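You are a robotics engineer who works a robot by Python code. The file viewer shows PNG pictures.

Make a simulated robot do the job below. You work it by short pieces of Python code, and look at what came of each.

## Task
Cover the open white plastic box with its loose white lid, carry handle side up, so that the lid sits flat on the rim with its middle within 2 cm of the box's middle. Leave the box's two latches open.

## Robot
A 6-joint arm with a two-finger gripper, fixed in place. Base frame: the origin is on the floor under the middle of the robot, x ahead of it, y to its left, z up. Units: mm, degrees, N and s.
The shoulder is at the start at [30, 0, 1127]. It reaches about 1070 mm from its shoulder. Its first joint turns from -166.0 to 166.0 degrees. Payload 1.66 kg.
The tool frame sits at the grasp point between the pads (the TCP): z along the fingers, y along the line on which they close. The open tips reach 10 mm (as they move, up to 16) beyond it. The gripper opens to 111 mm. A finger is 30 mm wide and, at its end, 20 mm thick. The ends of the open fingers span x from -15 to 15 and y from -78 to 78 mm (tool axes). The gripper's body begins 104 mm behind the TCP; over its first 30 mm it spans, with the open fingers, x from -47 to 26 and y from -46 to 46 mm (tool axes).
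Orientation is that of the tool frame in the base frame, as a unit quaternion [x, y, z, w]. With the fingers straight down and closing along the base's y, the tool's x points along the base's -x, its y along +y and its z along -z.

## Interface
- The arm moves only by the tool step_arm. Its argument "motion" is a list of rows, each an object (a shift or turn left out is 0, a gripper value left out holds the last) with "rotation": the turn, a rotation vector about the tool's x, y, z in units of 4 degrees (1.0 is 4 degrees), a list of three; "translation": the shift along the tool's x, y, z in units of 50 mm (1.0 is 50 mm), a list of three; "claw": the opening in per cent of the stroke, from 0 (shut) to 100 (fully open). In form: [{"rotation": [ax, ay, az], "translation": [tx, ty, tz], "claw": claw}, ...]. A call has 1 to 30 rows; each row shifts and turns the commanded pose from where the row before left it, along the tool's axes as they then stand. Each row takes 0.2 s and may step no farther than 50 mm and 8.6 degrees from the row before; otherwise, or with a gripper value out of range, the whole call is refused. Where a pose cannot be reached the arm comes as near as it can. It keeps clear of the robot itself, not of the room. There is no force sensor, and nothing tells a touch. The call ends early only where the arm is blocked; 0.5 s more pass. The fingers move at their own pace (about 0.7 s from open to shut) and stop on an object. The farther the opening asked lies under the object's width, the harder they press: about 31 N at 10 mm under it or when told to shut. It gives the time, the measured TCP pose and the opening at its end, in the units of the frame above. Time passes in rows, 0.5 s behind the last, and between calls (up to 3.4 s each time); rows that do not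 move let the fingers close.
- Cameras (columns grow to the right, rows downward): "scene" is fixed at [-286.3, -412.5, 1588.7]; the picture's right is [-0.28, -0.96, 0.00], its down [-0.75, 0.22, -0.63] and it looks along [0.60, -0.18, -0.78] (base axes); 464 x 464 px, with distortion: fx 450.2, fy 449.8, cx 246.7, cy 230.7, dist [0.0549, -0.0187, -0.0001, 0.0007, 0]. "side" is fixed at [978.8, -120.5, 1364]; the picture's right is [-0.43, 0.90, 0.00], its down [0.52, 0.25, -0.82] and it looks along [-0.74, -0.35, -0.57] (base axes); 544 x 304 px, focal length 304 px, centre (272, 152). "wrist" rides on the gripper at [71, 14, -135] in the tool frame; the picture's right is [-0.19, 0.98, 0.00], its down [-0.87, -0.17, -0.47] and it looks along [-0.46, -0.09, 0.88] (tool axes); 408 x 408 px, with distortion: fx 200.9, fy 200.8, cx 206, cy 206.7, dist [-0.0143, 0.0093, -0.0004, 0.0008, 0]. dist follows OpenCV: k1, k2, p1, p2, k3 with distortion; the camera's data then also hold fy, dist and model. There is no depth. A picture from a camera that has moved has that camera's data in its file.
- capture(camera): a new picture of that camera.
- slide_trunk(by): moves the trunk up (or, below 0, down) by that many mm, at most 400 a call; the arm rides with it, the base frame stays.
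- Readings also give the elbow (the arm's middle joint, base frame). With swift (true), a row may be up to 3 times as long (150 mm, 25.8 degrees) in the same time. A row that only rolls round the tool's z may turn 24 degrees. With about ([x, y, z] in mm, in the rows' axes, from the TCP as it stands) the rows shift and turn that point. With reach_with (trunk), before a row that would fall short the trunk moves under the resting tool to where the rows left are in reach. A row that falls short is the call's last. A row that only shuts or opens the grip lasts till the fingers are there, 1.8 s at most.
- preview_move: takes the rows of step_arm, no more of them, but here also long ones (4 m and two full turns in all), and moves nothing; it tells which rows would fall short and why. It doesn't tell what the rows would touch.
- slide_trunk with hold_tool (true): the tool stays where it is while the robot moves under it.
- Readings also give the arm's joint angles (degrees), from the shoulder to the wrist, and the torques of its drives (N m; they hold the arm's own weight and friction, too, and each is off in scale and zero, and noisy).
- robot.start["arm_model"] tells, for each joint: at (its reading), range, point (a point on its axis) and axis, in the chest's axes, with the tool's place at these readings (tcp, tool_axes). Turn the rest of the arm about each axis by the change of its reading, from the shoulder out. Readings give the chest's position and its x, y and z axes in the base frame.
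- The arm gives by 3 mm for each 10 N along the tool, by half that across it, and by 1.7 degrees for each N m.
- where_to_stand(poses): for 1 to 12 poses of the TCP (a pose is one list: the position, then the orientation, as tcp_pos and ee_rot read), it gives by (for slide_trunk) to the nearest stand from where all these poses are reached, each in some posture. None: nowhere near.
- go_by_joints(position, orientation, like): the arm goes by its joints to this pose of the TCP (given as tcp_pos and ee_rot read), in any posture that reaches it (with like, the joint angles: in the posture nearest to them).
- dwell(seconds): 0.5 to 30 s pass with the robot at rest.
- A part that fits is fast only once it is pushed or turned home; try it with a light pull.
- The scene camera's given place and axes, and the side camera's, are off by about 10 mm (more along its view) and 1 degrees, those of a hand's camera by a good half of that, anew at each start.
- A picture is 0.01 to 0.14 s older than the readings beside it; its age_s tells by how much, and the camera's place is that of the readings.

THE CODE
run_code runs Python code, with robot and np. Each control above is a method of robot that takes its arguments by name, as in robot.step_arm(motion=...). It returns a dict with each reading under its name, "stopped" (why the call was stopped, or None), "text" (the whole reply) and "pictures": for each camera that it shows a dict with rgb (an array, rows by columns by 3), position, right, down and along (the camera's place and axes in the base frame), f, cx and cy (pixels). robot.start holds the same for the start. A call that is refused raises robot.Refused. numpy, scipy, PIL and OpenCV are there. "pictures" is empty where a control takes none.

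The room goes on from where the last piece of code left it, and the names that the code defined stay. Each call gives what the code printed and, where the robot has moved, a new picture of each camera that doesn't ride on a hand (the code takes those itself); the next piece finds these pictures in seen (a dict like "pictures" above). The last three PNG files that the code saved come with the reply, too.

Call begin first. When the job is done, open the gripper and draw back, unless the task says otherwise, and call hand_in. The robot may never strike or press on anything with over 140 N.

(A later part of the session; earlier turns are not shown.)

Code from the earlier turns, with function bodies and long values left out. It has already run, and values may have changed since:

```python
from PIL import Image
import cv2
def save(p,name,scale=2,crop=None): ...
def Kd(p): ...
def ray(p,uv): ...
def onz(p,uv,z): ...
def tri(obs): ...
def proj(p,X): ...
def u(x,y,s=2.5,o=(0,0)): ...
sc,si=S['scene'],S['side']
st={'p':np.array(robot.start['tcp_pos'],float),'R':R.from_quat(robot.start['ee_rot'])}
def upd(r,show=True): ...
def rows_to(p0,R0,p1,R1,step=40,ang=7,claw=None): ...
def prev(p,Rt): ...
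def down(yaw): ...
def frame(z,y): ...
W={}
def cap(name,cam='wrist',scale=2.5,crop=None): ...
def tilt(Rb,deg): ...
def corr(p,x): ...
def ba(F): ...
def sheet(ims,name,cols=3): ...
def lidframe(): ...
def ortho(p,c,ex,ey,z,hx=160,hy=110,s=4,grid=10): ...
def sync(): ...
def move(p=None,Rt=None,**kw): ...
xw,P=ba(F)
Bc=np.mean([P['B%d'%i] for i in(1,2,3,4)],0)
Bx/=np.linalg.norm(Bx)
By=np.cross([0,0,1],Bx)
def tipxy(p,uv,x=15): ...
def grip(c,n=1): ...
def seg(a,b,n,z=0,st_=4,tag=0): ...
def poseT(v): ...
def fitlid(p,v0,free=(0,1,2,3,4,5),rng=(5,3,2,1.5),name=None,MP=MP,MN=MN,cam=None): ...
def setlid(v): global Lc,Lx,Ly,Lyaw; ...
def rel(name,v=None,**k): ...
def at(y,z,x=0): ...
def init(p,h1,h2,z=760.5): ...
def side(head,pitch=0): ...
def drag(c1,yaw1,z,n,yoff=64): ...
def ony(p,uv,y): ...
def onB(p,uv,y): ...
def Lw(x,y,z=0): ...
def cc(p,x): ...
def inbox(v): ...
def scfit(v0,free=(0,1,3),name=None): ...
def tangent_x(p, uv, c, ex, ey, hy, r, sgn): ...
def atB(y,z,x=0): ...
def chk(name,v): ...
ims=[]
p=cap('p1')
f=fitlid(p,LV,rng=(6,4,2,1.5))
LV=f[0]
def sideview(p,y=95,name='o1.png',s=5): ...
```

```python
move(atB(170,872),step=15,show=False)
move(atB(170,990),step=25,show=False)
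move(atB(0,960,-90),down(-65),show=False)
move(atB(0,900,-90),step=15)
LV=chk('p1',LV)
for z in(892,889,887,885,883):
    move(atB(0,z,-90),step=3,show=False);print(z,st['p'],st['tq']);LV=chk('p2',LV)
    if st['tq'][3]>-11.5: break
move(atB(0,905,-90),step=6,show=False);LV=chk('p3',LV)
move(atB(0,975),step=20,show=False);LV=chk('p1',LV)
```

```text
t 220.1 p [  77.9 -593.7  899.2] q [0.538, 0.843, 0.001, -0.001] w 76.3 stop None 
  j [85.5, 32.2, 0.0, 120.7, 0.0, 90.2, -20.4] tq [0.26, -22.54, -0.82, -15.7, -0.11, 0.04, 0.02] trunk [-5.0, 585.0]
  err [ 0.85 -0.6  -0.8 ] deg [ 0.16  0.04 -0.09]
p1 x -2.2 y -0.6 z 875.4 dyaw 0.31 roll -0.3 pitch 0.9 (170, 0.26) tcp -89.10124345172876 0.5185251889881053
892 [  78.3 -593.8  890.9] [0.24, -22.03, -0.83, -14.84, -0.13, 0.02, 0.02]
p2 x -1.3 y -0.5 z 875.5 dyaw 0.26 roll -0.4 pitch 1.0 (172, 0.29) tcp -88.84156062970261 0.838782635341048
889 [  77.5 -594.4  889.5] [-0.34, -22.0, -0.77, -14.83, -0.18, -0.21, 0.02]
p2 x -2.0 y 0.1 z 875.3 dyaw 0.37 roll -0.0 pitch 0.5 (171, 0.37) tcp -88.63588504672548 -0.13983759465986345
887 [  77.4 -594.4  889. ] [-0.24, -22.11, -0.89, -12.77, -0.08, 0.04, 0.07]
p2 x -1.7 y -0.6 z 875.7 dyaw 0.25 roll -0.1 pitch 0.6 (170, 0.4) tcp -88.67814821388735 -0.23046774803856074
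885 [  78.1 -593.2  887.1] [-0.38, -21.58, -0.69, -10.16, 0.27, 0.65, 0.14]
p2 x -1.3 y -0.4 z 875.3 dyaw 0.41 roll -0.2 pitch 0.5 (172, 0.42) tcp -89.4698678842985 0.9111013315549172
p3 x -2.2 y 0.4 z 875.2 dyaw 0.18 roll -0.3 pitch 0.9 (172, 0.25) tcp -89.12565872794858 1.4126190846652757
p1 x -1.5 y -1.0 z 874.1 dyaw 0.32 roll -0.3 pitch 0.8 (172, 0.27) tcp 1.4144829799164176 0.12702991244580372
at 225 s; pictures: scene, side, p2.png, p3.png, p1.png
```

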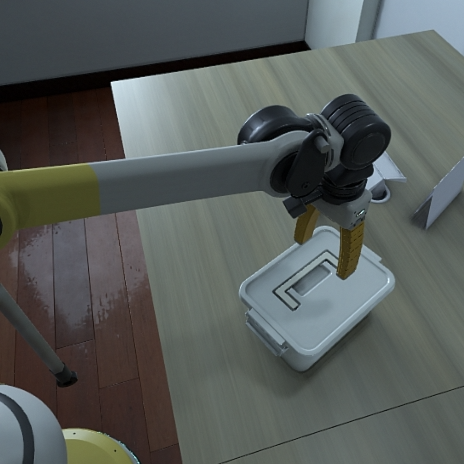

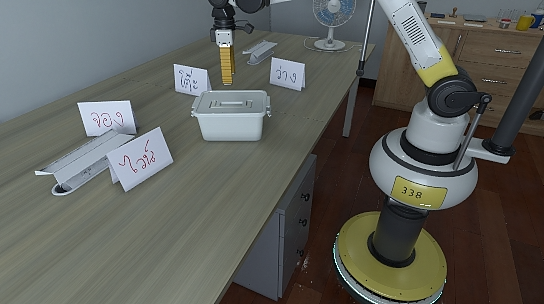

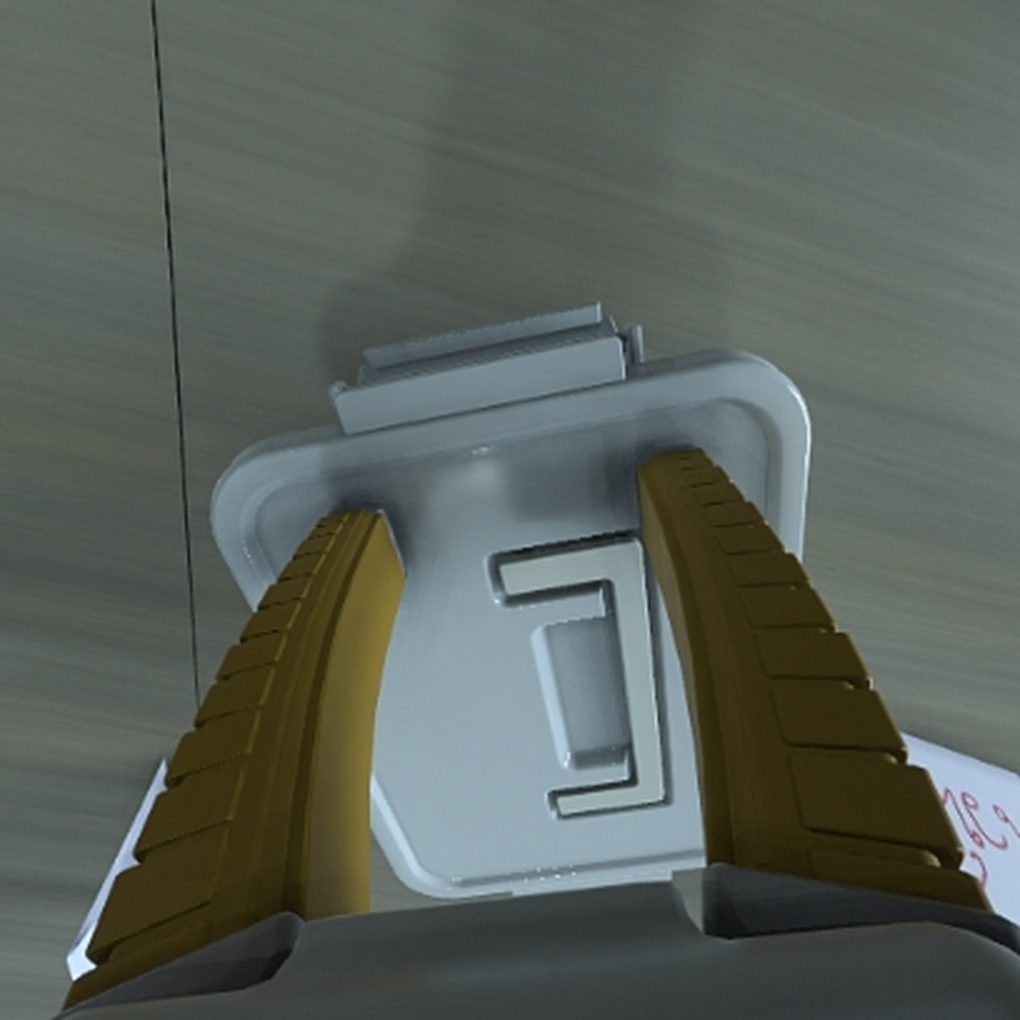

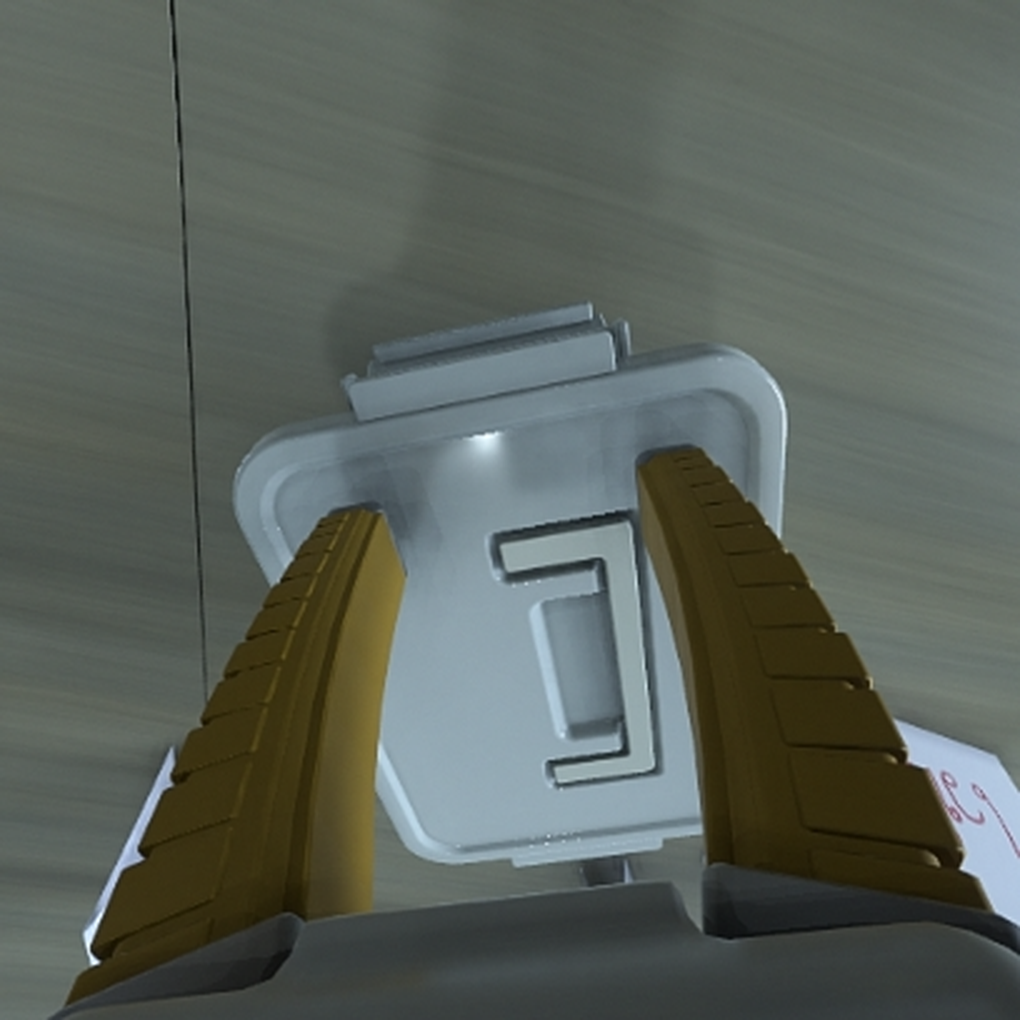

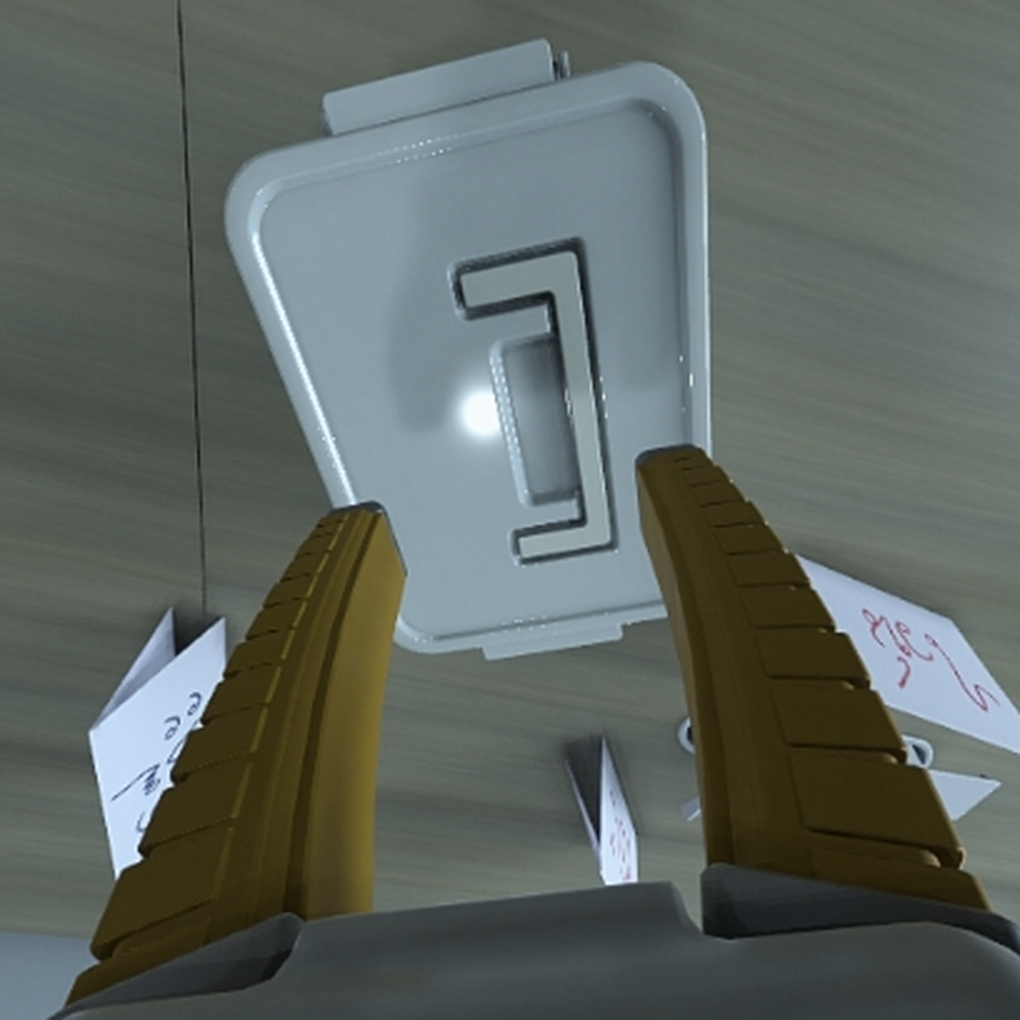

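```python
def shuffle(dx,dy=0):
    global LV
    move(atB(0,900,-80),step=25,show=False)
    move(atB(0,887,-80),step=4,show=False);print(st['p'],st['tq'])
    move(atB(dy,887,-80+dx),step=1,show=False);print(st['p'],st['tq'])
    move(atB(dy,900,-80+dx),step=5,show=False)
    move(atB(0,975),step=25,show=False);LV=chk('p1',LV)
shuffle(-4)
```

```text
[  81.6 -600.9  887.8] [-1.32, -21.27, -0.82, -12.36, 0.35, -0.18, 0.05]
[  80.  -599.4  889.5] [0.96, -22.99, -0.96, -12.29, 0.08, 0.57, 0.1]
p1 x -3.5 y -2.3 z 875.4 dyaw -0.47 roll -0.3 pitch 0.7 (172, 0.28) tcp -1.4617302182048646 2.240651836762673
at 231 s; pictures: scene, side, p1.png
```

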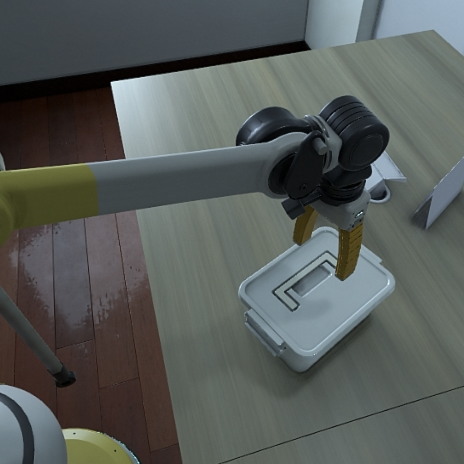

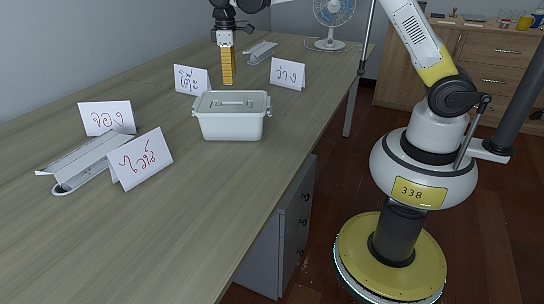

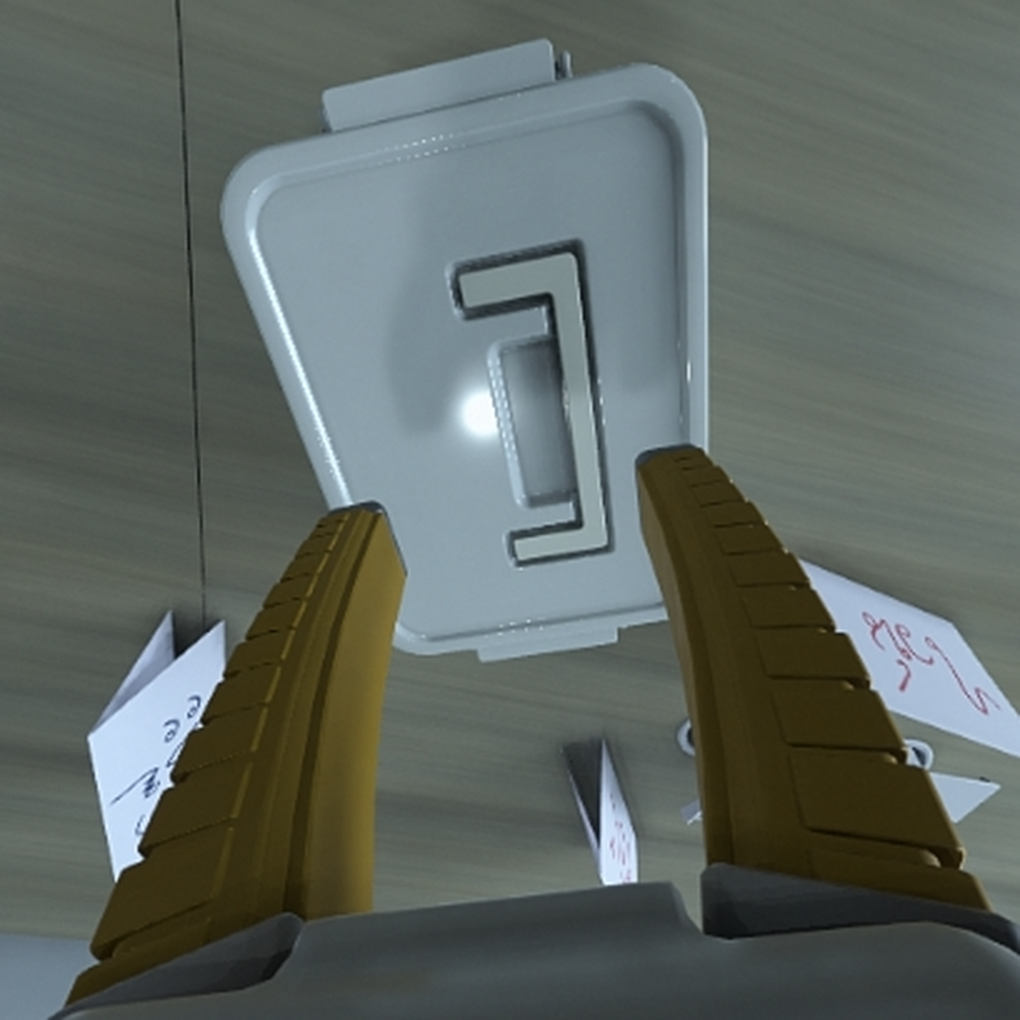

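```python
move(atB(170,990),down(-65),show=False)
move(atB(170,990),side(-155),show=False)
move(atB(165,885,40),side(-150),step=20)
cap('q1')
move(atB(170,1000),side(-155),step=25,show=False)
move([330,-480,1020],down(-50),show=False)
move([380,-280,1030],down(-30),claw=100)
upd(robot.dwell(seconds=3))
a=robot.capture(camera='scene')['pictures']['scene'];b=robot.capture(camera='side')['pictures']['side']
z=lambda im,c,s:cv2.resize(im[c[1]:c[3],c[0]:c[2]],None,fx=s,fy=s,interpolation=cv2.INTER_CUBIC)
sheet([z(sc['rgb'],(220,100,464,400),2.6),z(a['rgb'],(220,100,464,400),2.6)],'cmp1.png',2)
sheet([z(si['rgb'],(160,55,320,155),7),z(b['rgb'],(160,55,320,155),7)],'cmp2.png',1)
```

```text
t 237.2 p [ 282.8 -642.6  883.7] q [0.353, 0.614, -0.608, -0.358] w 76.4 stop None 
  j [47.8, 71.4, 0.0, 134.9, -89.9, 102.6, -0.5] tq [-0.09, -30.34, -1.0, -12.81, -1.16, -0.04, 0.09] trunk [-5.0, 585.0]
  err [ 1.27 -1.41 -1.3 ] deg [ 0.62  0.11 -0.38]
t 243.4 p [ 381.8 -280.  1032.6] q [0.261, 0.965, 0.001, -0.002] w 110.7 stop None 
  j [38.6, 3.1, 0.0, 106.9, 0.1, 90.2, -8.4] tq [0.15, -13.18, -0.95, -16.33, -0.09, 0.05, 0.03] trunk [-5.0, 585.0]
  err [1.8 0.  2.6] deg [ 0.17  0.19 -0.27]
t 246.4 p [ 381.8 -280.5 1032.5] q [0.262, 0.965, 0.004, 0.0] w 110.7 stop None 
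  j [38.8, 3.2, 0.0, 106.9, 0.4, 90.3, -8.6] tq [-0.29, -13.26, -0.93, -16.88, -0.05, -0.04, 0.06] trunk [-5.0, 585.0]
at 246 s; pictures: scene, side, q1.png, cmp1.png, cmp2.png
```

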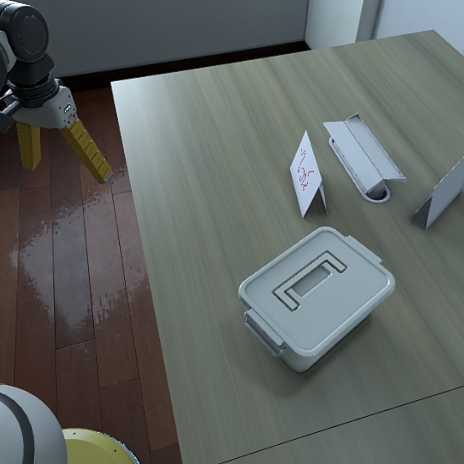

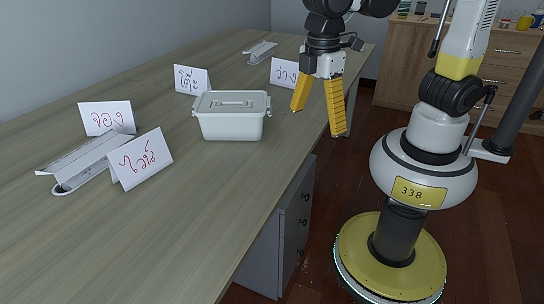

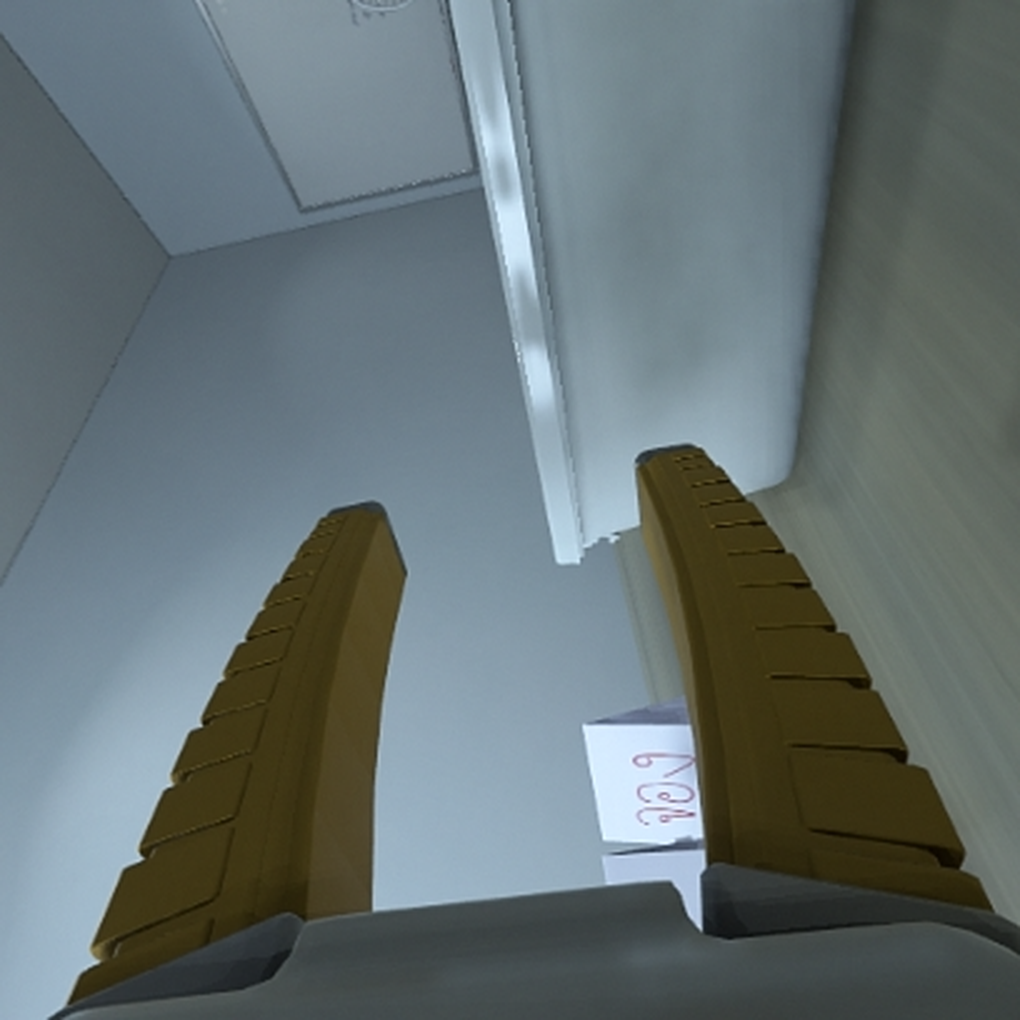

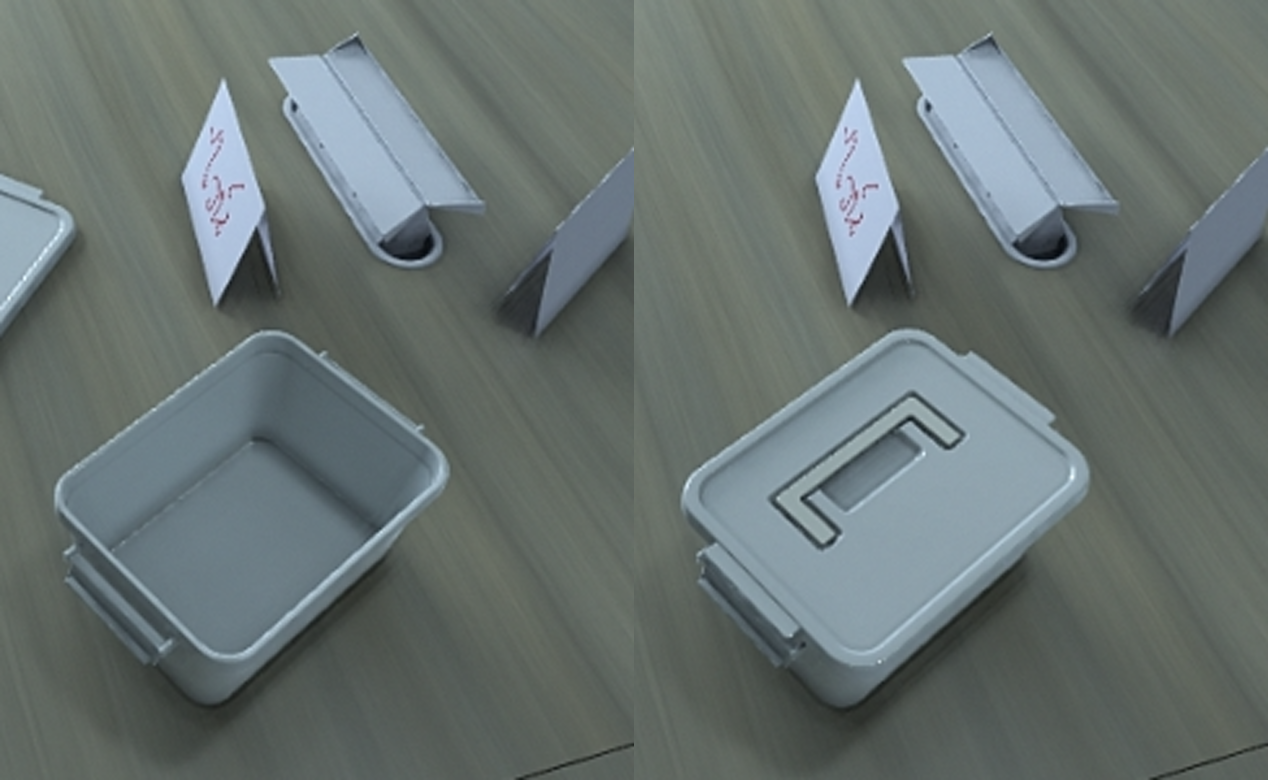

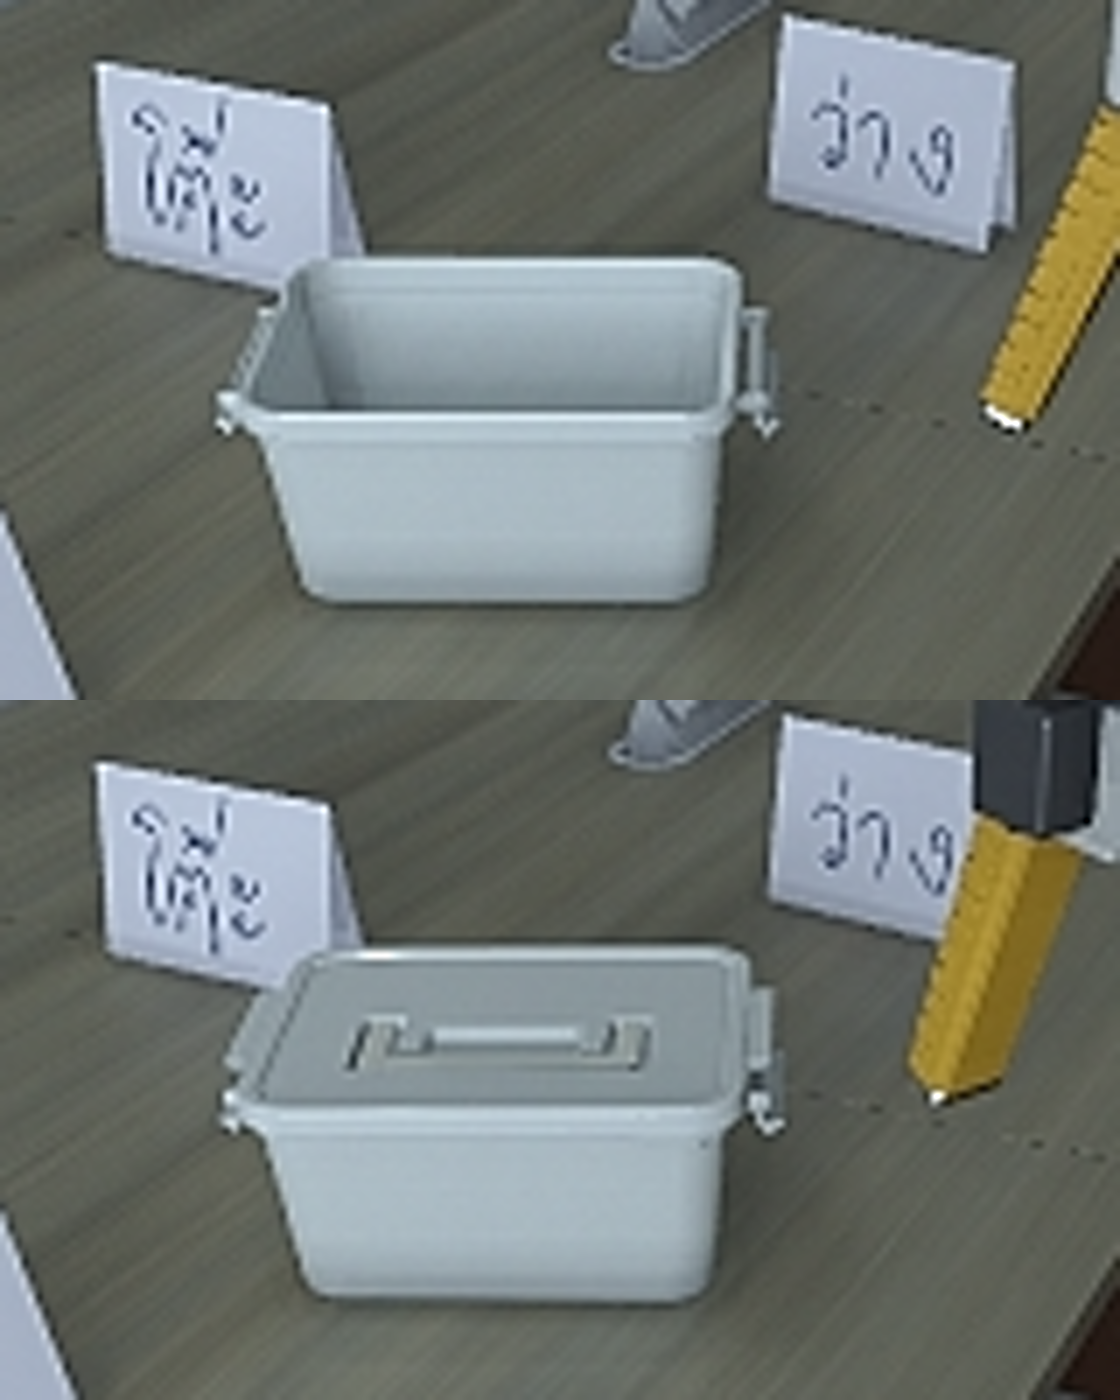

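Request:
hand_in()

```text
Handed in.
```

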